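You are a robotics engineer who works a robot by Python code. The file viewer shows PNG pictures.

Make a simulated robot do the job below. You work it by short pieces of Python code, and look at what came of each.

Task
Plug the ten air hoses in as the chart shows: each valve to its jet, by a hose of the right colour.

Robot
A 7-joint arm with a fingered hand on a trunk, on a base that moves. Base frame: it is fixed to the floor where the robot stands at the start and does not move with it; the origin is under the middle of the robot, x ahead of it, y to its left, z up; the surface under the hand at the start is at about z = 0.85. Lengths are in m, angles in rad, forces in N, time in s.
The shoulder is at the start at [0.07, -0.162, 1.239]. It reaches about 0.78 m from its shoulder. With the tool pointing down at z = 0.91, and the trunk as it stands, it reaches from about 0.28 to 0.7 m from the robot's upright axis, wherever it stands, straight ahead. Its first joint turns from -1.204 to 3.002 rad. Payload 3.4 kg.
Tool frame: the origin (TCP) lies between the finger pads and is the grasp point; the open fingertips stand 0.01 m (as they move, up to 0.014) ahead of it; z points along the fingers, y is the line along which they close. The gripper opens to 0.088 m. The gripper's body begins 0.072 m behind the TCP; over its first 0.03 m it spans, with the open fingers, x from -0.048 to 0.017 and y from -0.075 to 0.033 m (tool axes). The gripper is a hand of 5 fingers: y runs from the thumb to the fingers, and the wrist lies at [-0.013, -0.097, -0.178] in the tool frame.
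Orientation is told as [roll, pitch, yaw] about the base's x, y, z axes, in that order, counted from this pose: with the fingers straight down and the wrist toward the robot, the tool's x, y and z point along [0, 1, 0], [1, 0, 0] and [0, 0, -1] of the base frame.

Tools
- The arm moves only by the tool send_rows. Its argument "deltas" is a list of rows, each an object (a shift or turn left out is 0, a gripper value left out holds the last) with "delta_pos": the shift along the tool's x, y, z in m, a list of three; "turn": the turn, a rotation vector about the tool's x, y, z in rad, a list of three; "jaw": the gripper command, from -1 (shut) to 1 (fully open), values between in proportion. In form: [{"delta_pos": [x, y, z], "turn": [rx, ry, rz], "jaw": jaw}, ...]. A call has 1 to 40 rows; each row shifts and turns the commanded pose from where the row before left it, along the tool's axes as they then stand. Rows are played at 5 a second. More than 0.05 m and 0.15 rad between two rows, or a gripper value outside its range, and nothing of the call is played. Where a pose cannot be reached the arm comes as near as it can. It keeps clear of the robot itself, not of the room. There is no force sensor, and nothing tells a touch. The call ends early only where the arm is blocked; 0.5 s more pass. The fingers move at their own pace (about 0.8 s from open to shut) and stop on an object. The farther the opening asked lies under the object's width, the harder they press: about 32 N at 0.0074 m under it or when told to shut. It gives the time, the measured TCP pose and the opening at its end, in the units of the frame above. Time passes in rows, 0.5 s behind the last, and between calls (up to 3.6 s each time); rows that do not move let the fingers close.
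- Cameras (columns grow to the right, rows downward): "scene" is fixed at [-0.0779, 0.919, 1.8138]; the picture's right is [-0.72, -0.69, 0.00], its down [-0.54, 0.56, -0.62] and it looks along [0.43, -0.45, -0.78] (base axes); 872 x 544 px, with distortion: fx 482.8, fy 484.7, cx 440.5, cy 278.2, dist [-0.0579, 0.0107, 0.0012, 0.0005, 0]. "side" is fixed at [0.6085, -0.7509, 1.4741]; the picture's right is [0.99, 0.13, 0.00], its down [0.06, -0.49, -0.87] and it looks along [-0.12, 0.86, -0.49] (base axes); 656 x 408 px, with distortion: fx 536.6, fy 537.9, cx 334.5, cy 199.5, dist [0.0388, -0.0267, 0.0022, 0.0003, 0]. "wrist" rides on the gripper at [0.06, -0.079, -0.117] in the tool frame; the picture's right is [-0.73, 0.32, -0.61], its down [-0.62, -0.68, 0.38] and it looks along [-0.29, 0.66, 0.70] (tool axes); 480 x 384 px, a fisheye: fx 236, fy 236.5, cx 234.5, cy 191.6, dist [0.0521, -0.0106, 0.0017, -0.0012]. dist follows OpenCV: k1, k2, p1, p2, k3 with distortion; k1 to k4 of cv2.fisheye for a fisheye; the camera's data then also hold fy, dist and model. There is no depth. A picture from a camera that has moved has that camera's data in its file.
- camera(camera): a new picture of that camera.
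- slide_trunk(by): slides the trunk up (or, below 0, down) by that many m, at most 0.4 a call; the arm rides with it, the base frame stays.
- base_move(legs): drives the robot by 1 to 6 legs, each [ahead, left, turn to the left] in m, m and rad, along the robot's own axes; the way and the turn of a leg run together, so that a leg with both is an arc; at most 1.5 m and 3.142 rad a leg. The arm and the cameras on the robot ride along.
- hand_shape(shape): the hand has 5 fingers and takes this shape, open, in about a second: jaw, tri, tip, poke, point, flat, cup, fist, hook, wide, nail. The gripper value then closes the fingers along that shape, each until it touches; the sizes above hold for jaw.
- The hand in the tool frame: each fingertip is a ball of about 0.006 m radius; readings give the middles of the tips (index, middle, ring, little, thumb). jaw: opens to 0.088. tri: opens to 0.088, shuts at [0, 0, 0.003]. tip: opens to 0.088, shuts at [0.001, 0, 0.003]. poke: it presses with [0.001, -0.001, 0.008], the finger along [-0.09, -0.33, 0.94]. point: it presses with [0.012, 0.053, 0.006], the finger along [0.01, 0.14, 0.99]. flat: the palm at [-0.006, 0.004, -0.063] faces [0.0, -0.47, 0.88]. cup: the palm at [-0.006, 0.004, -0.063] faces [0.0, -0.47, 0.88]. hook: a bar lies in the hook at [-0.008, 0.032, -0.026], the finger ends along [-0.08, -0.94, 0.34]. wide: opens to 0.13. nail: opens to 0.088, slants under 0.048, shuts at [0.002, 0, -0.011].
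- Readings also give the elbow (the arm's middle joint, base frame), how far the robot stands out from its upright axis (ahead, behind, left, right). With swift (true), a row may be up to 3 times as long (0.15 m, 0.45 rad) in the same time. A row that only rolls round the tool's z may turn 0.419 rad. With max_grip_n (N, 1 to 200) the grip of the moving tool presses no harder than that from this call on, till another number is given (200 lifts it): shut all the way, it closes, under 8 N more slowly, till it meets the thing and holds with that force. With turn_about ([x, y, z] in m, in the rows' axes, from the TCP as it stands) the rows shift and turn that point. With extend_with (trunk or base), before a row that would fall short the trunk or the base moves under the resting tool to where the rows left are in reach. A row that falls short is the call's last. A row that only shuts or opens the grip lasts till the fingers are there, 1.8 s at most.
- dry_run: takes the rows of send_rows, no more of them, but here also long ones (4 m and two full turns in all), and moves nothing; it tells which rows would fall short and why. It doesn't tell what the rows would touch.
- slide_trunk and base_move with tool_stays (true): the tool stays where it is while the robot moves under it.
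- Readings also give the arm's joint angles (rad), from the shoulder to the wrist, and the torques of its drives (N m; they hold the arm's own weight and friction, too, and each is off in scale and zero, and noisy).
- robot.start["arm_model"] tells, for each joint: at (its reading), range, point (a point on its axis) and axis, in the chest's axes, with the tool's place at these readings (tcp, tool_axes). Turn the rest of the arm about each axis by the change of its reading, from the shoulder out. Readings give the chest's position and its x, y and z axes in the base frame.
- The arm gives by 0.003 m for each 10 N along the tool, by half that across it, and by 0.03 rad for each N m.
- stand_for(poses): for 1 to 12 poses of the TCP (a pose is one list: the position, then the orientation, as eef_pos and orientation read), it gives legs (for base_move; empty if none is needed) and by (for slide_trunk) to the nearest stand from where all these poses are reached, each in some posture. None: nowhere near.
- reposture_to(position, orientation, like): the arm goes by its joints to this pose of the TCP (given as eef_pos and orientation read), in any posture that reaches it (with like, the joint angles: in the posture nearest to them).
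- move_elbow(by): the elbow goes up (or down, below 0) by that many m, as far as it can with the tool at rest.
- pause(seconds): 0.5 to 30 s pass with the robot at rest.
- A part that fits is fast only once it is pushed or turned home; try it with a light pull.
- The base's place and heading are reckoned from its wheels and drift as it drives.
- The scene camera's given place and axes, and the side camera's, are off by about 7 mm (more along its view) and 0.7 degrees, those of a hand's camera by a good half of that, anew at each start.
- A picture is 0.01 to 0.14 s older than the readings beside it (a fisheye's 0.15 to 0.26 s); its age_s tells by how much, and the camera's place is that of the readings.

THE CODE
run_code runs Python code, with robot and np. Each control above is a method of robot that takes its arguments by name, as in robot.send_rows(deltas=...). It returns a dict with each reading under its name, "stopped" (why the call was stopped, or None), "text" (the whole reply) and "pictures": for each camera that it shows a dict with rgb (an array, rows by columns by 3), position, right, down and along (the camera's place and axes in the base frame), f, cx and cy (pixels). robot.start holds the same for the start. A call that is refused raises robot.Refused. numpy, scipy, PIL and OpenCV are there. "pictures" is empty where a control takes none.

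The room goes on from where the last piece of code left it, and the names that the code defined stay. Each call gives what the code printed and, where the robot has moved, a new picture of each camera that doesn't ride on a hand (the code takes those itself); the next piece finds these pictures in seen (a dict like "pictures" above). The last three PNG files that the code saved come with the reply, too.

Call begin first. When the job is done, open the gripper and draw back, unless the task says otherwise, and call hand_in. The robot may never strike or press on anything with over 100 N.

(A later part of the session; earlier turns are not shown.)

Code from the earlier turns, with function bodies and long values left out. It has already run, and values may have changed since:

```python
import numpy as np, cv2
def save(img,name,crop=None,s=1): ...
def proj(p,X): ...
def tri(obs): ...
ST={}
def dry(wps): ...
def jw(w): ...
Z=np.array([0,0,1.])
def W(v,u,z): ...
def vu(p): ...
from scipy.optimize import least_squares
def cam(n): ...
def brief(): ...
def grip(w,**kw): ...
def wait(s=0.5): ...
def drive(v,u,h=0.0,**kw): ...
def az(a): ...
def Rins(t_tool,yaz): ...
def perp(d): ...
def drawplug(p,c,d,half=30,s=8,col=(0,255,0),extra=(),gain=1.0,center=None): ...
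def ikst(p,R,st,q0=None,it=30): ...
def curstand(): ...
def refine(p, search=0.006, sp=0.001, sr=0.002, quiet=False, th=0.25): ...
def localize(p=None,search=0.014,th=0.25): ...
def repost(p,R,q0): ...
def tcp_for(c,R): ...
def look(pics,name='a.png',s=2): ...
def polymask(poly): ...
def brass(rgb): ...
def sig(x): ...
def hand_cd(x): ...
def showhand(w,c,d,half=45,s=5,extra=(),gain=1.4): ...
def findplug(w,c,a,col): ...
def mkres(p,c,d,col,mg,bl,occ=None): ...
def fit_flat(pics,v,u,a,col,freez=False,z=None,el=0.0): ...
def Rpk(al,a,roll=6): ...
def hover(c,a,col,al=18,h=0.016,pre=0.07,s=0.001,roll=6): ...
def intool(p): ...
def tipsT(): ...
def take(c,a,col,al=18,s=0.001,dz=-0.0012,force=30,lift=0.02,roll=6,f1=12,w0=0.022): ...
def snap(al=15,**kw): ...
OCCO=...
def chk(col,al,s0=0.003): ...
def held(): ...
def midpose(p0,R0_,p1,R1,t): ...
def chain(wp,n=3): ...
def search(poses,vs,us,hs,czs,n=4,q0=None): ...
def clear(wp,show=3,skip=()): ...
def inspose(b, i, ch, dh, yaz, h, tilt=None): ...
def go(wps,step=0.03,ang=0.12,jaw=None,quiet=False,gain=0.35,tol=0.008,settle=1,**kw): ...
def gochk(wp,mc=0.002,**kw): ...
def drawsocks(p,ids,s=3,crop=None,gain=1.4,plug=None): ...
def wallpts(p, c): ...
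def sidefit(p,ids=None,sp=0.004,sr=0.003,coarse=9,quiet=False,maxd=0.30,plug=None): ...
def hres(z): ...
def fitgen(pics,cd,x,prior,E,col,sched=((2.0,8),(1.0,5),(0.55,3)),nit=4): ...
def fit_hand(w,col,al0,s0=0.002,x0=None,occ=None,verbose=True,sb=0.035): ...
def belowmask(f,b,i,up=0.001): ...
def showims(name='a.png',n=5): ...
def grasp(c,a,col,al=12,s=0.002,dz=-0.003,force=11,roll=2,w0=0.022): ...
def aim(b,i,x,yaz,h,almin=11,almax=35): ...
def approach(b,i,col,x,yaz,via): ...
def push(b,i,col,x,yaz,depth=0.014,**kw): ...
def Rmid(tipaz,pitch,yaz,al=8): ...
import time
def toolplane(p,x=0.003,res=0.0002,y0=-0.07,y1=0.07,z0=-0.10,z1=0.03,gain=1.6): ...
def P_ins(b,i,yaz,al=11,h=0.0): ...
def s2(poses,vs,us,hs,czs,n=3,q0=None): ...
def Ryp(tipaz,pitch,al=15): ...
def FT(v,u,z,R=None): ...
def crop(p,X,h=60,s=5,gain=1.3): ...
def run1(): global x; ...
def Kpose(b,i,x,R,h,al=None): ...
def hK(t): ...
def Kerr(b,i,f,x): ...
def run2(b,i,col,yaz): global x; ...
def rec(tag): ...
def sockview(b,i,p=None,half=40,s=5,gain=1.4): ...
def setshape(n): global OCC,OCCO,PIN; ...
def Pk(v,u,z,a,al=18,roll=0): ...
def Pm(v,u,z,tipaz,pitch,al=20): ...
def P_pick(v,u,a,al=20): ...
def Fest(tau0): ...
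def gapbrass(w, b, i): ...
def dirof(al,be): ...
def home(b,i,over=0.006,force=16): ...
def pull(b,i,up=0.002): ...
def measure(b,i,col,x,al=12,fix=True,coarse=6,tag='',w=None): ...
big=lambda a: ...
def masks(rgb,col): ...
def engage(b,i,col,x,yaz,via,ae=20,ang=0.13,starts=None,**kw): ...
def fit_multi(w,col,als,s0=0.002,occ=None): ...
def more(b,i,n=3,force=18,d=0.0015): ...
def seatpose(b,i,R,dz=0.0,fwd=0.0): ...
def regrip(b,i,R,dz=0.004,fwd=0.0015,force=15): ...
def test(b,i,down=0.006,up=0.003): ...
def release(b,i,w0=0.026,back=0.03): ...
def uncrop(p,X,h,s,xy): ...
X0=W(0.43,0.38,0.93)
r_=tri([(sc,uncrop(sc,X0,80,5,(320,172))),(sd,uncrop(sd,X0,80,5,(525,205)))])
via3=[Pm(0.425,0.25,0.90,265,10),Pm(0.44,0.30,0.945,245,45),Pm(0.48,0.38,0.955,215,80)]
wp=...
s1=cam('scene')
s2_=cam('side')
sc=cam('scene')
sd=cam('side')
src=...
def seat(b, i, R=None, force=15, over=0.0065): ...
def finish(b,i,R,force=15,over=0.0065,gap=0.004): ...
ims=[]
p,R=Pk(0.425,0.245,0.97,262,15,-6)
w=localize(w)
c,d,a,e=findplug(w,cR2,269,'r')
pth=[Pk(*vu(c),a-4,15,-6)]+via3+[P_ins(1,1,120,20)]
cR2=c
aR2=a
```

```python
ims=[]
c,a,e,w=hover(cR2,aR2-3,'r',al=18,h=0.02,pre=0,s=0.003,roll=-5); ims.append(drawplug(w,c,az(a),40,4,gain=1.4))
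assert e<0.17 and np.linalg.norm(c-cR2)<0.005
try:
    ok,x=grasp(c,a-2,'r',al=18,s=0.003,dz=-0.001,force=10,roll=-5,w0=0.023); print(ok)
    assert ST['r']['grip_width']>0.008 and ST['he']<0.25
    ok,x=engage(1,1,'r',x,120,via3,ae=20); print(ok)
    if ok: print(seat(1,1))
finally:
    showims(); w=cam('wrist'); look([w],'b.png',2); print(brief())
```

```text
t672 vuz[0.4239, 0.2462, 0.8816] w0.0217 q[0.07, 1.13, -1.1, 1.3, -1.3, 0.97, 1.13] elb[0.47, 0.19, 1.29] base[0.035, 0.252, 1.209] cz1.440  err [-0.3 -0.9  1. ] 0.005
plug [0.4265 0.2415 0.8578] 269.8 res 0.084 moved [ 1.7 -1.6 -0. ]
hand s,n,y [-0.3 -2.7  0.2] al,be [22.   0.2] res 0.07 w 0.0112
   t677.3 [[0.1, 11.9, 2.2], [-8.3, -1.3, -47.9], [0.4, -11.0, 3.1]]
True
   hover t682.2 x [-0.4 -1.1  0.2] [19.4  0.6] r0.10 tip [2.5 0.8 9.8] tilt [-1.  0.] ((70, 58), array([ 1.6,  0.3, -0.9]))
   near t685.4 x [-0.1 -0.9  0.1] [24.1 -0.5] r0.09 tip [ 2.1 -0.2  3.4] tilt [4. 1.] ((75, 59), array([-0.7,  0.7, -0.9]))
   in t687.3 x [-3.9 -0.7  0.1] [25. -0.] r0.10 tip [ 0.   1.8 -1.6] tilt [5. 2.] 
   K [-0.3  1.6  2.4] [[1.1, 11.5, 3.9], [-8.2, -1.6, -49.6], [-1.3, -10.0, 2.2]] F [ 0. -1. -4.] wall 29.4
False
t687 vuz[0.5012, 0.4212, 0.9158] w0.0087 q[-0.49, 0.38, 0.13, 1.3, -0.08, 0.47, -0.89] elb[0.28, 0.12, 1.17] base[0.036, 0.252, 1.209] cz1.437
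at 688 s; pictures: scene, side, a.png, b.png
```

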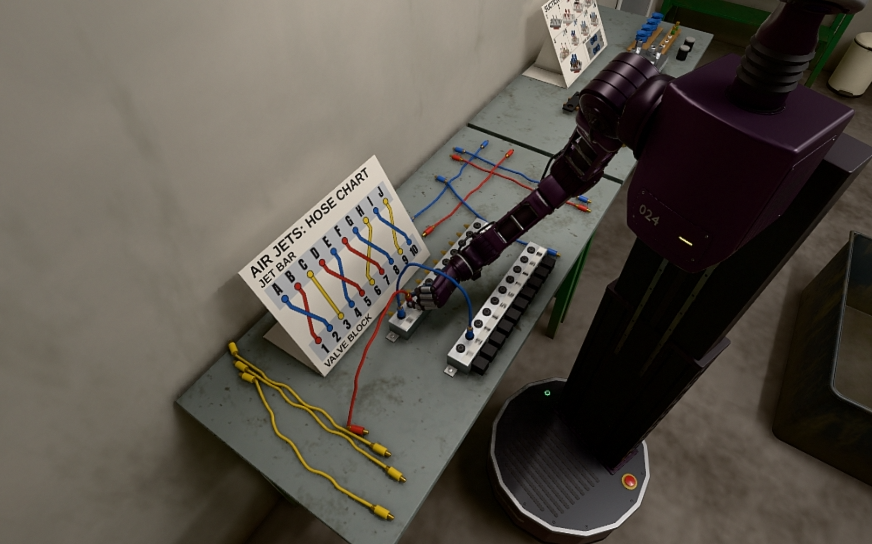

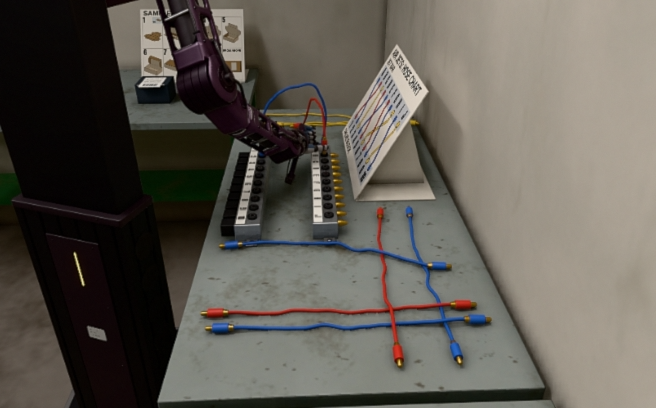

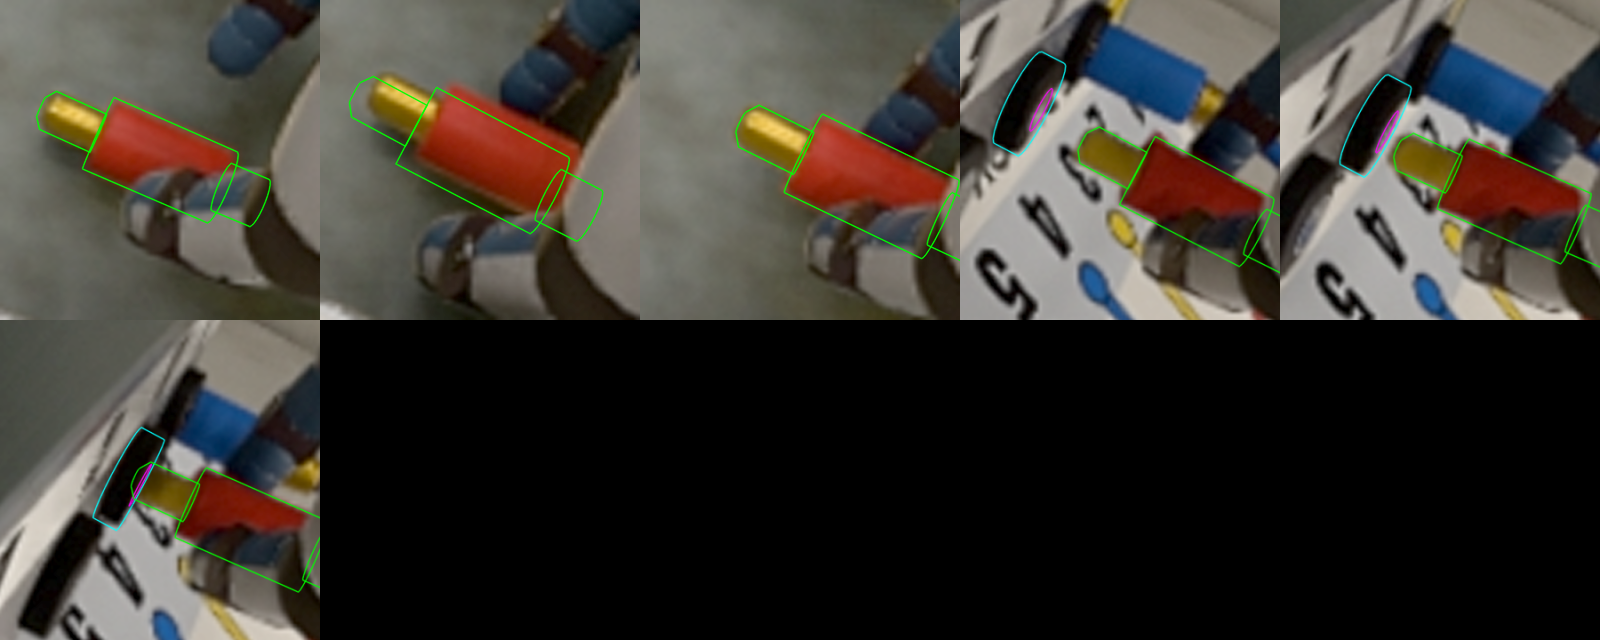

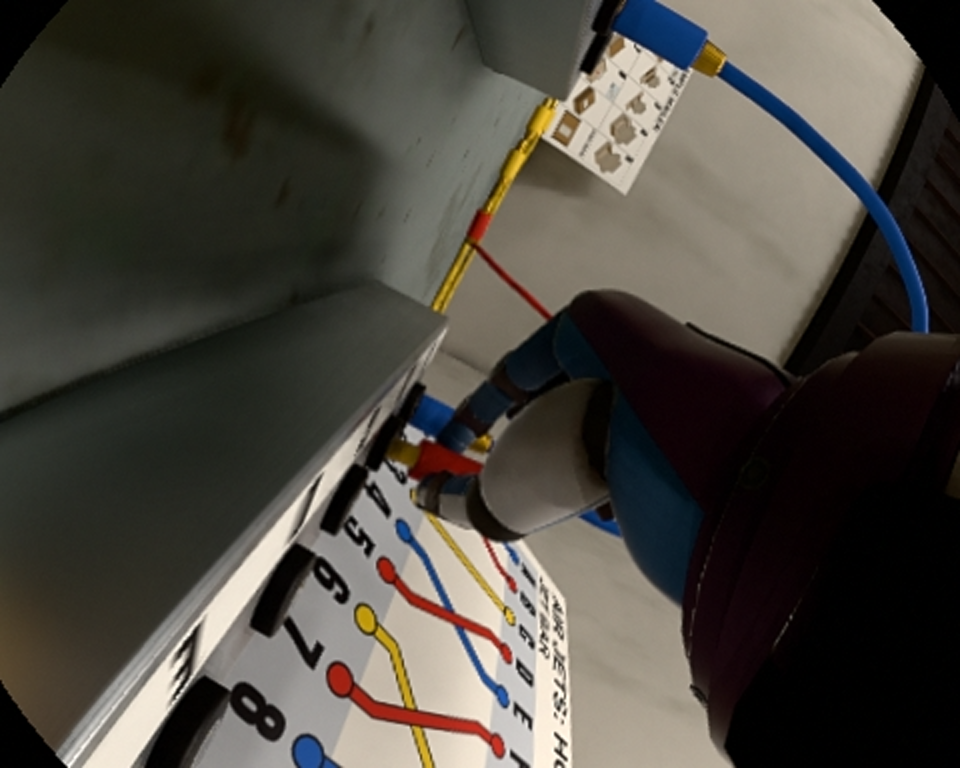

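```python
src='''
def engage(b,i,col,x,yaz,via,ae=20,ang=0.13,starts=None,t0=24,pre=0.0005,**kw):
    aer=np.radians(ae); t0=np.radians(t0); T0=time.time()
    def Re(x): return Rins(dirof(min(max(aer,x[3]+t0),np.radians(55)),0.7*x[4]),yaz)
    R=Re(x)
    go((list(via)+[Kpose(b,i,x,R,0.035)] if via else [])+[Kpose(b,i,x,R,0.014)+(0.012,)],step=0.03,ang=ang,quiet=True,**kw)
    assert ST['r']['grip_width']>0.006,'plug lost'
    w=cam('wrist'); a0=np.degrees(x[3]); x=fit_multi(w,col,starts or (a0-3,a0-30,a0+18,a0-55),s0=x[0]); ST['x']=x
    if ST['he']>0.24: ims.append(showhand(w,*hand_cd(x),40,4)); raise Exception('bad fit')
    ch,dh,x,e,f=measure(b,i,col,x,tag='hover',coarse=8,w=w)
    for k in range(3):
        R=Re(x); go([Kpose(b,i,x,R,0.007)],step=0.008,quiet=True,gain=0)
        ch,dh,x,e,f=measure(b,i,col,x,tag='near',coarse=3); K=Kerr(b,i,f,x); ST['x']=x
        assert ST['he']<0.24,'bad fit'
        if np.hypot(K[0],K[1])<0.002: break
    ah=np.arcsin(-(R.T@Z)[2]); t=ah-x[3]; n=int(max(abs(t),abs(ah-aer))/0.1)+1; ST['tau0']=np.array(ST['r']['joint torques'])
    wp=[Kpose(b,i,x,R,0.0045),Kpose(b,i,x,R,hK(abs(t))-pre)]
    for k in range(1,n+1):
        a=k/n; Rk=Rins(dirof(ah+(aer-ah)*a,0.7*x[4]),yaz); wp.append(Kpose(b,i,x,Rk,hK(abs(t)*(1-a))-pre,x[3]+(aer-x[3])*a))
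    go(wp,step=0.0035,quiet=True,gain=0); R=Rk
    x=x.copy(); x[3]=aer; ST['home']=Kpose(b,i,x,R,-0.008)
    w=cam('wrist'); x2=fit_multi(w,col,(ae,ae-20,ae+15),s0=x[0],occ=belowmask(w,b,i))
    ch,dh,x2,e,f=measure(b,i,col,x2,fix=False,tag='in',w=w); K=Kerr(b,i,f,x2); ST['x']=x2
    print('   K',(K*1000).round(1),tipsT(),'F',Fest(ST['tau0']).round(0),'brass',round(gapbrass(w,b,i)),'wall',round(time.time()-T0,1))
    return abs(x2[3]-aer)<0.2 and np.hypot(K[0],K[1])<0.0035 and K[2]<0.0012,x2
'''
open('/workdir/runs/start0/lib24.py','w').write(src); exec(src)
ims=[]
try:
    go([(ST['p']+0.012*Z,ST['R'])],step=0.006,quiet=True,settle=0,gain=0)
    ok,x=engage(1,1,'r',x,120,[],ae=20); print(ok)
    if ok: print(seat(1,1))
finally:
    showims(); w=cam('wrist'); look([w],'b.png',2); print(brief())
```

```text
t690 vuz[0.5093, 0.4241, 0.9254] w0.0000 q[-0.54, 0.87, -0.18, 1.56, 0.19, 0.04, -0.4] elb[0.4, 0.1, 1.25] base[0.036, 0.252, 1.209] cz1.436 
Traceback (most recent call last):
  File "code118", line 31, in <module>
    ok,x=engage(1,1,'r',x,120,[],ae=20); print(ok)
         ~~~~~~^^^^^^^^^^^^^^^^^^^^^^^^
AssertionError: plug lost
at 690 s; pictures: scene, side, b.png
```

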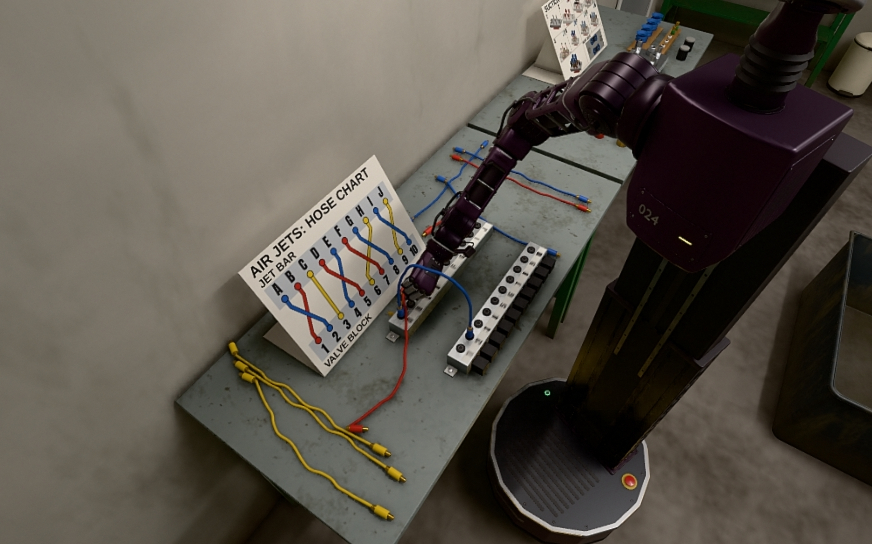

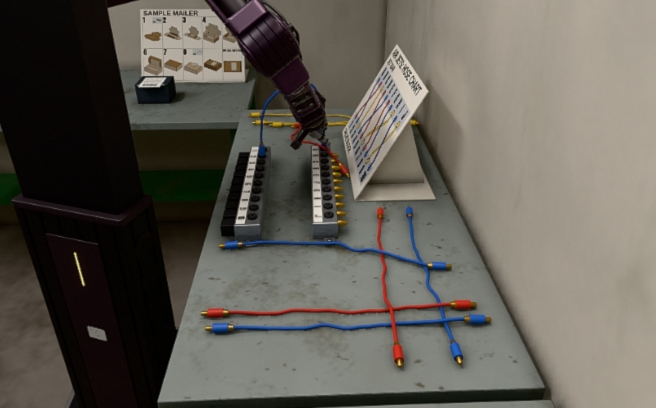

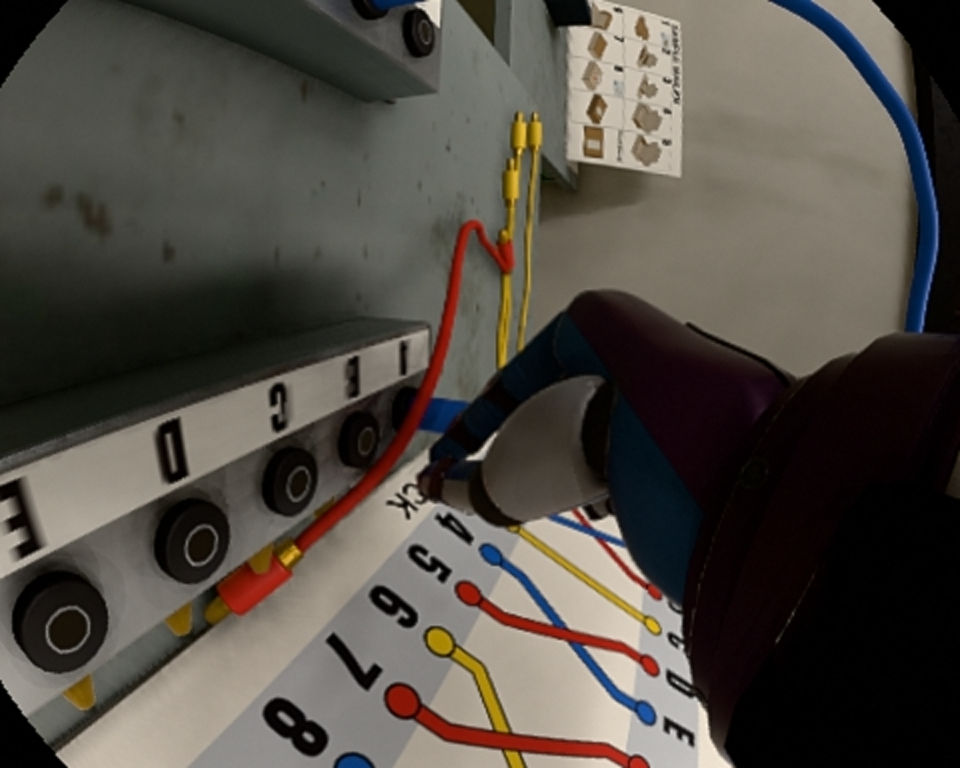

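```python
R=ST['R']; gochk([(ST['p']+W(-0.02,-0.04,0.02),R),(ST['p']+W(-0.06,-0.13,0.05),R)],jaw=jw(0.024)); wait(0.5)
w=cam('wrist'); sc=cam('scene'); sd=cam('side'); look([w],'a.png',3)
save(np.hstack([crop(sc,W(0.47,0.55,0.87),100,5),crop(sd,W(0.5,0.45,0.88),60,8)[:1000] if 0 else cv2.resize(crop(sd,W(0.5,0.45,0.88),60,8),(1000,1000))])[:,:1990],'b.png')
```

```text
t692 vuz[0.4489, 0.2908, 0.9767] w0.0222 q[-1.16, 0.7, 0.23, 1.86, 0.0, 0.18, -0.35] elb[0.33, 0.0, 1.32] base[0.036, 0.252, 1.209] cz1.438  err [-0.  -2.9  0.7] 0.001
at 693 s; pictures: scene, side, a.png, b.png
```

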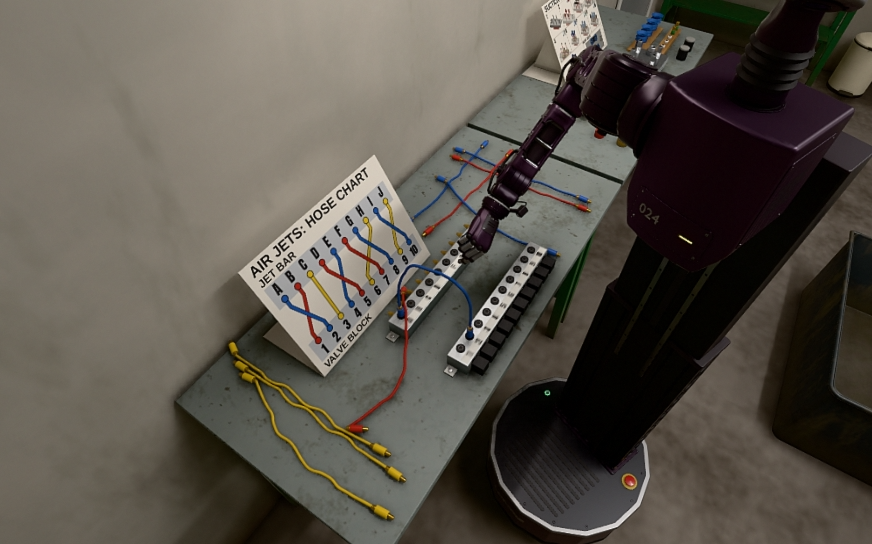

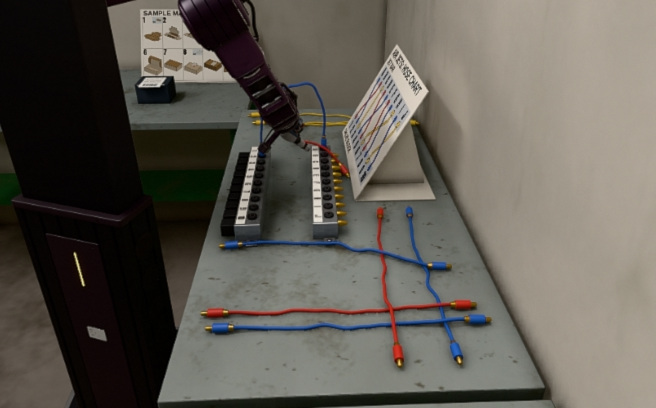

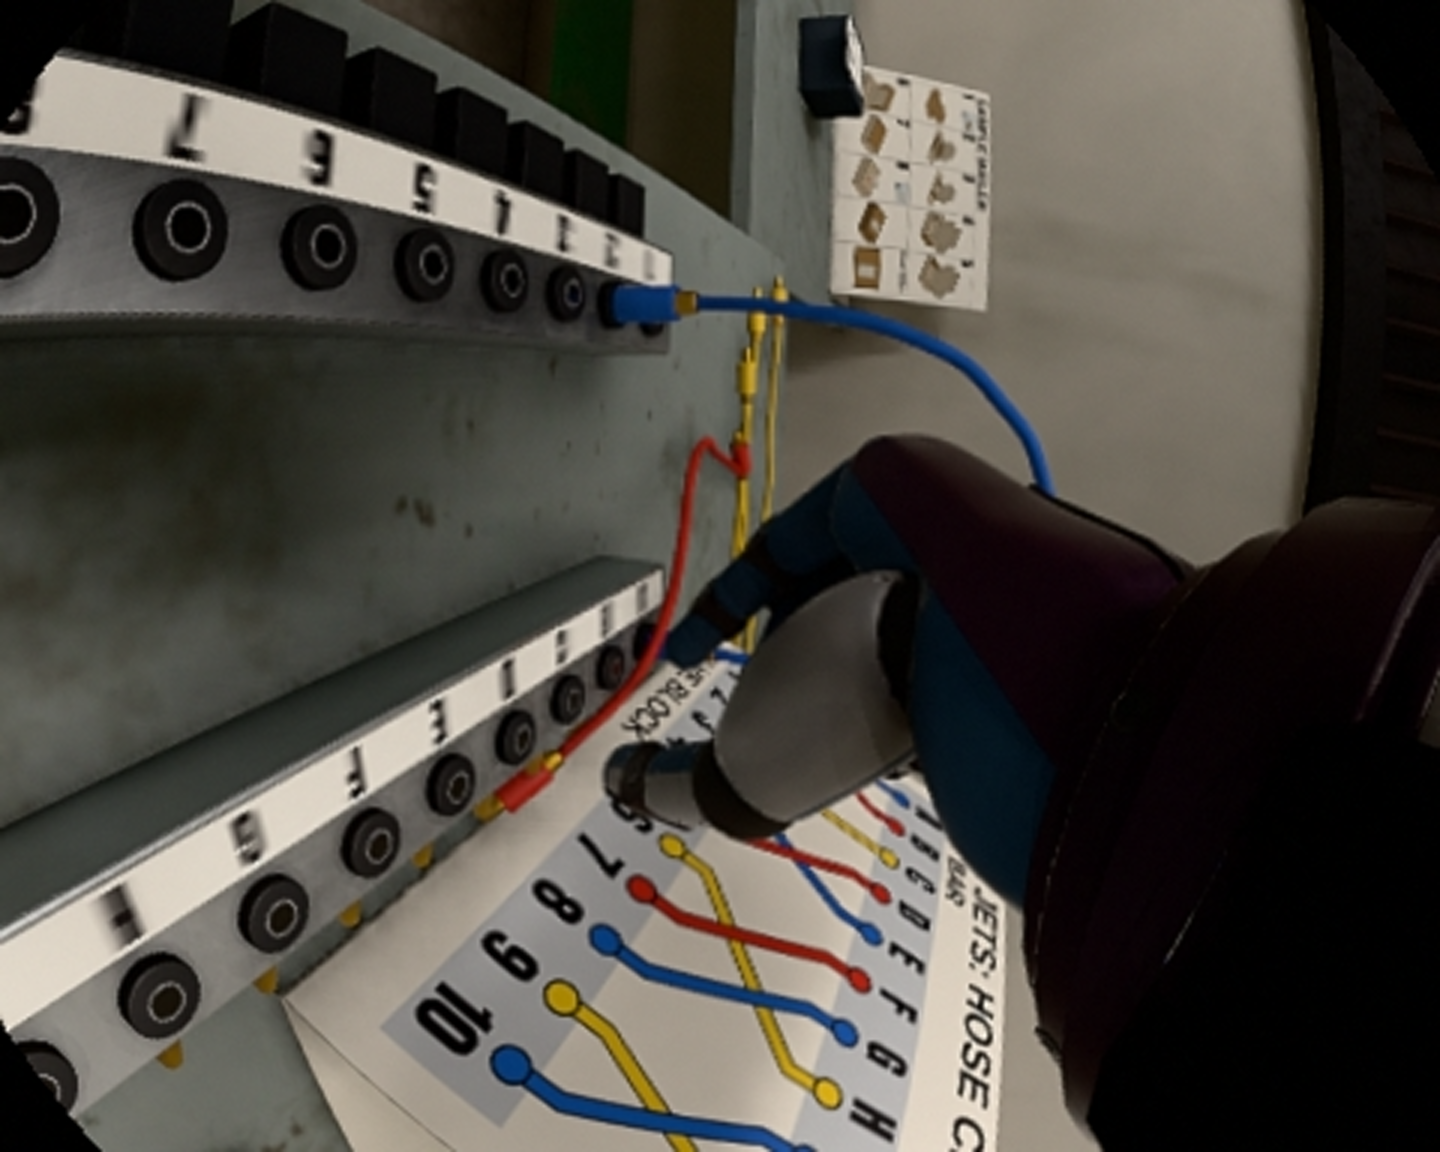

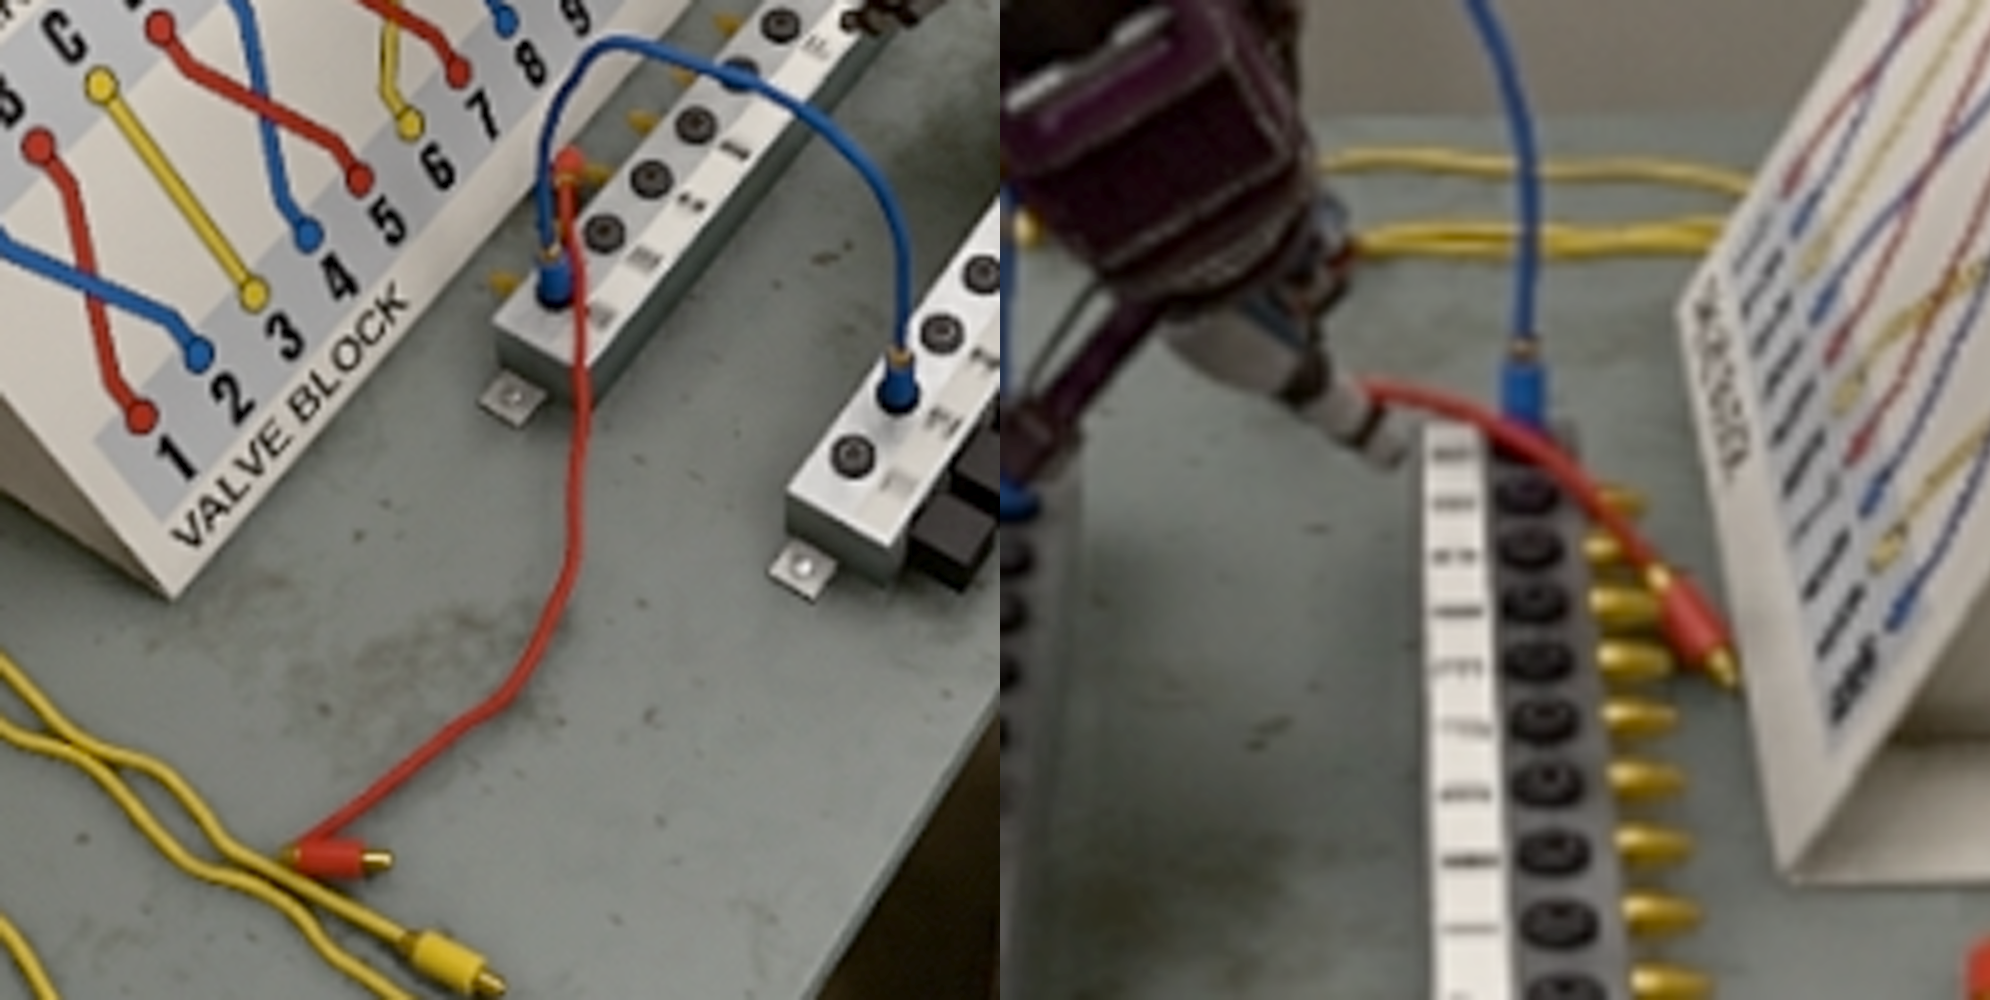

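```python
src='''
from scipy.interpolate import CubicSpline
from skimage.morphology import skeletonize
''' 
try:
    import skimage; print('skimage ok')
except Exception as e: print(e)
src='''
from scipy.interpolate import CubicSpline
def ridge(p,col,wpx=2.0):
    m=masks(p['rgb'],col)[0]
    if p.get('name')=='wrist': m=m*(1-OCCO)
    return m
def fithose(pics,col,pts,fixed=(),sig=(4,2.5,1.5),k=0.003):
    P=np.array([W(*q) for q in pts]); n=len(P); ts=np.linspace(0,n-1,8*(n-1)+1); Bm=CubicSpline(np.arange(n),np.eye(n),bc_type='natural')(ts)
    Ms=[ridge(p,col) for p in pics]
    for s in sig:
      for rep in range(2):
        X=Bm@P; obs=[]
        for p,m in zip(pics,Ms):
            uv=proj(p,X); t=np.gradient(uv,axis=0); t/=np.linalg.norm(t,axis=1)[:,None]+1e-9; nn=np.c_[-t[:,1],t[:,0]]
            rad=0.00325*p['f']/np.linalg.norm(X-p['position'],axis=1); o=np.linspace(-1,1,25)[None,:]*(rad[:,None]+2*s)
            q=(uv[:,None]+o[...,None]*nn[:,None]).astype(np.float32); v=cv2.remap(m,q[...,0],q[...,1],cv2.INTER_LINEAR)
            wsum=v.sum(1)*(o[:,1]-o[:,0]); off=(v*o).sum(1)/(v.sum(1)+1e-6); ok=(wsum>0.7*rad)&(wsum<3.2*rad+1)
            obs.append((p,ok,uv+off[:,None]*nn,nn))
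        P0=P.copy()
        def f(x):
            Q=x.reshape(-1,3); X=Bm@Q; r=[((proj(p,X[ok])-tg[ok])*nn[ok]).sum(1) for p,ok,tg,nn in obs if ok.any()]
            return np.r_[np.concatenate(r),((Q-P0)/0.01).ravel(),(np.diff(Q,2,axis=0)/0.02).ravel()]
        P=least_squares(f,P.ravel(),loss='soft_l1',max_nfev=8,x_scale=0.001).x.reshape(-1,3)
    return Bm@P,P
def drawcurve(p,X,s=4,mg=25,gain=1.3):
    uv=proj(p,X); H,Wd=p['rgb'].shape[:2]; x0,y0=np.clip(uv.min(0)-mg,0,[Wd-2,H-2]).astype(int); x1,y1=np.clip(uv.max(0)+mg,2,[Wd,H]).astype(int)
    s=min(s*2,600/max(x1-x0,y1-y0)); im=cv2.resize(p['rgb'][y0:y1,x0:x1],None,fx=s,fy=s,interpolation=cv2.INTER_CUBIC); im=(255*(im/255.)**(1/gain)).astype(np.uint8)
    for q in uv[::2]: cv2.circle(im,tuple(np.round((q-[x0,y0]+0.5)*s-0.5).astype(int)),1,(0,255,0),-1)
    out=np.zeros((602,602,3),np.uint8); out[:im.shape[0],:im.shape[1]]=im; return out
'''
open('/workdir/runs/start0/lib25.py','w').write(src); exec(src)
X,P=fithose([w,sc,sd],'r',[(0.54,0.375,0.885),(0.515,0.41,0.905),(0.485,0.45,0.915),(0.45,0.50,0.91),(0.425,0.56,0.895),(0.42,0.63,0.875),(0.445,0.715,0.865)])
print(vu(P).round(4))
cL,dL,aL,e=fit_flat([w,sd],0.553,0.355,305,'r',freez=True,z=0.87,el=-0.5); print(vu(cL),vu(dL),e)
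save(np.hstack([drawcurve(p,X) for p in (w,sc,sd)]),'a.png'); save(np.hstack([drawplug(p,cL,dL,30,8) for p in (w,sc,sd)]),'b.png')
```

```text
No module named 'skimage'
[[0.5465 0.393  0.8728]
 [0.5215 0.4271 0.8924]
 [0.4947 0.4539 0.9025]
 [0.4576 0.5052 0.8926]
 [0.4233 0.5644 0.8741]
 [0.4171 0.6225 0.8637]
 [0.4393 0.6964 0.8599]]
[0.5574 0.3886 0.8609] [ 0.331  -0.8672 -0.3721] 0.19795925737142328
at 693 s; pictures: a.png, b.png
```

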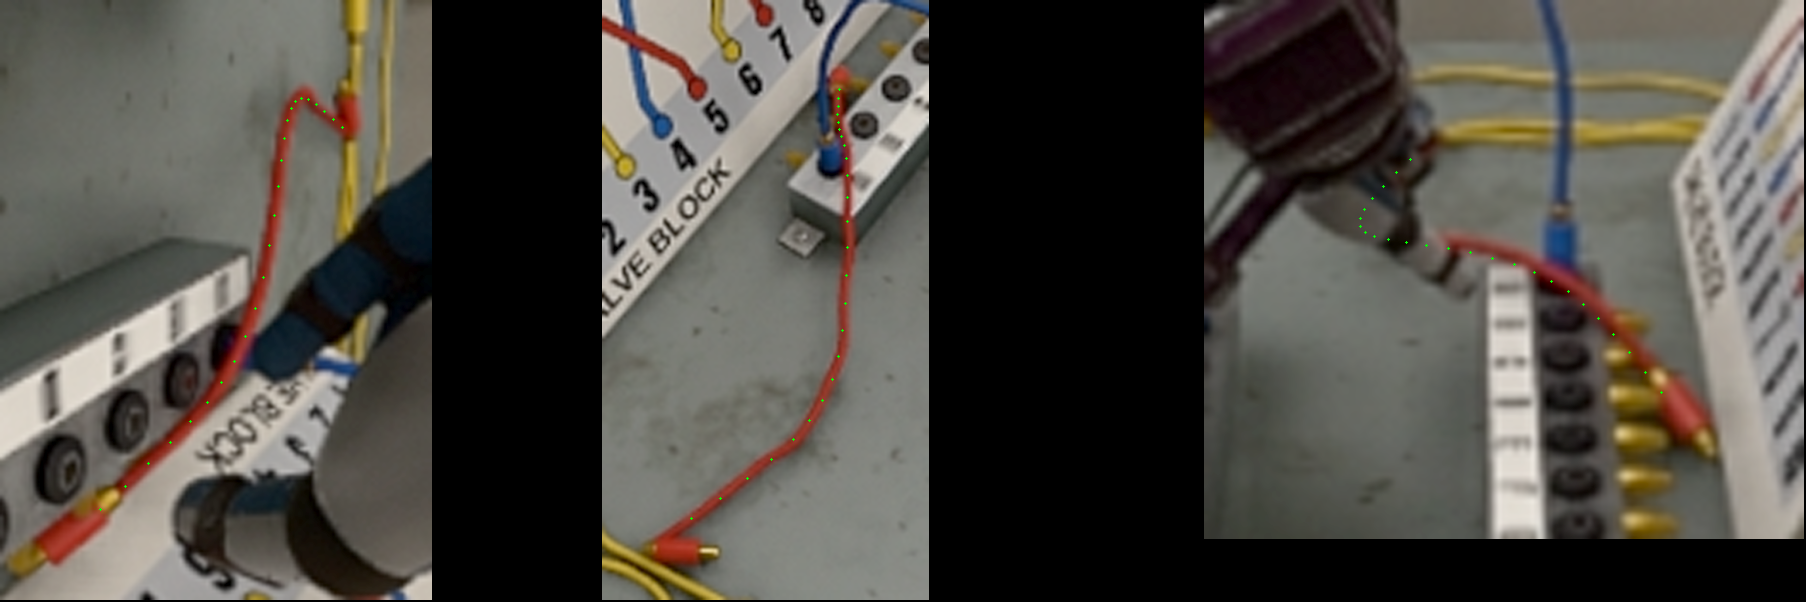

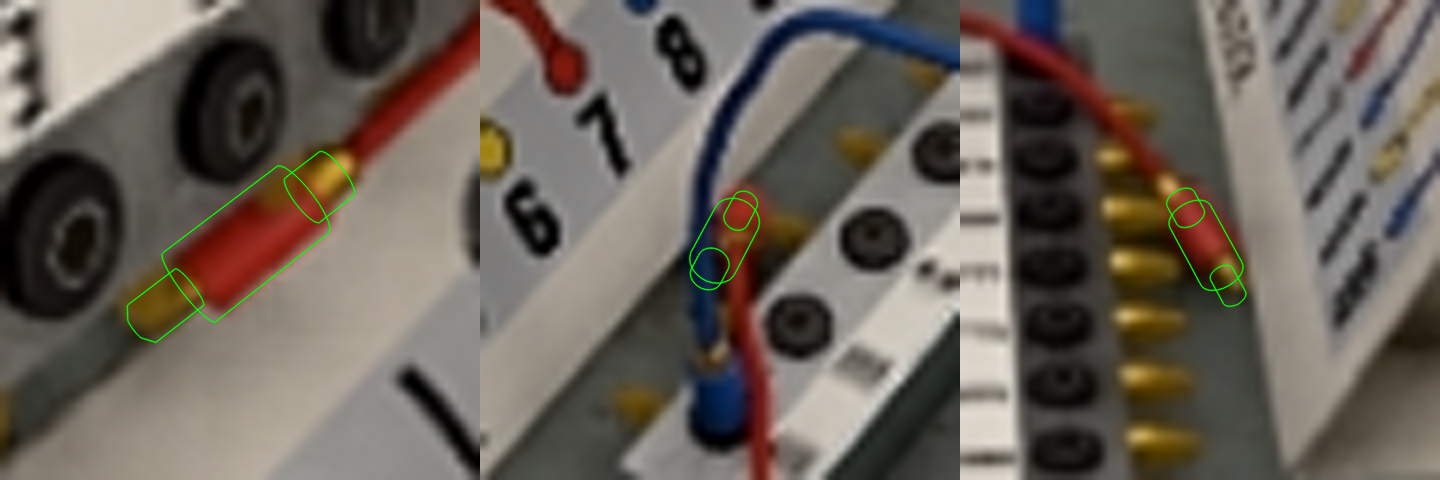

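```python
w_old=w
p,R=Pk(0.47,0.31,1.02,130,5,0)
print([ikst(*Pk(0.515,0.41,0.905,130,5,0),curstand(),np.array(q0))[0].round(2) for q0 in ([-0.2,1.0,-0.5,1.7,0.1,-0.6,1.3],)])
repost(p,R,[-0.2,1.2,-0.5,1.9,0.1,-0.7,1.3]); wait(0.5); w1=cam('wrist'); w1=localize(w1)
gochk([Pk(0.51,0.375,0.95,130,5,0)]); wait(0.5); w2=cam('wrist'); w2=refine(w2); sd=cam('side'); sc=cam('scene')
X,P=fithose([w1,w2,w_old,sd],'r',[(0.54,0.385,0.885),(0.515,0.415,0.905),(0.49,0.45,0.912),(0.455,0.50,0.90),(0.425,0.56,0.88)])
print(vu(P).round(4))
save(np.hstack([drawcurve(p,X) for p in (w1,w2,sd)]),'a.png'); look([w1,w2],'b.png',2)
```

```text
[np.float64(0.78)]
like [-0.83  0.28  0.66  2.18  0.6  -0.91  0.22] 0.32
repost t695 vuz[0.4704, 0.3098, 1.0229] w0.0222 q[-0.84, 0.29, 0.66, 2.18, 0.59, -0.91, 0.23] elb[0.24, 0.04, 1.22] base[0.036, 0.252, 1.209] cz1.438 
localize n 12 good 12 shift [-0.4 -0.3 -0.1] yaw -0.0009 tilt [0.0007 0.0004] res 0.13
t697 vuz[0.512, 0.3773, 0.9528] w0.0222 q[-0.52, 0.34, 0.48, 1.82, 0.48, -0.83, 0.2] elb[0.27, 0.11, 1.18] base[0.035, 0.253, 1.208] cz1.439  err [ 1.4  2.2 -0.2] 0.007
refine n 5 good 5 shift [ 0.9  0.2 -0.5] rot [-0.1 -0.2  0.4] res 0.07
[[0.5438 0.401  0.8732]
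 [0.5201 0.427  0.8933]
 [0.4938 0.4528 0.9029]
 [0.4596 0.4991 0.8949]
 [0.4286 0.5496 0.8792]]
at 697 s; pictures: scene, side, a.png, b.png
```

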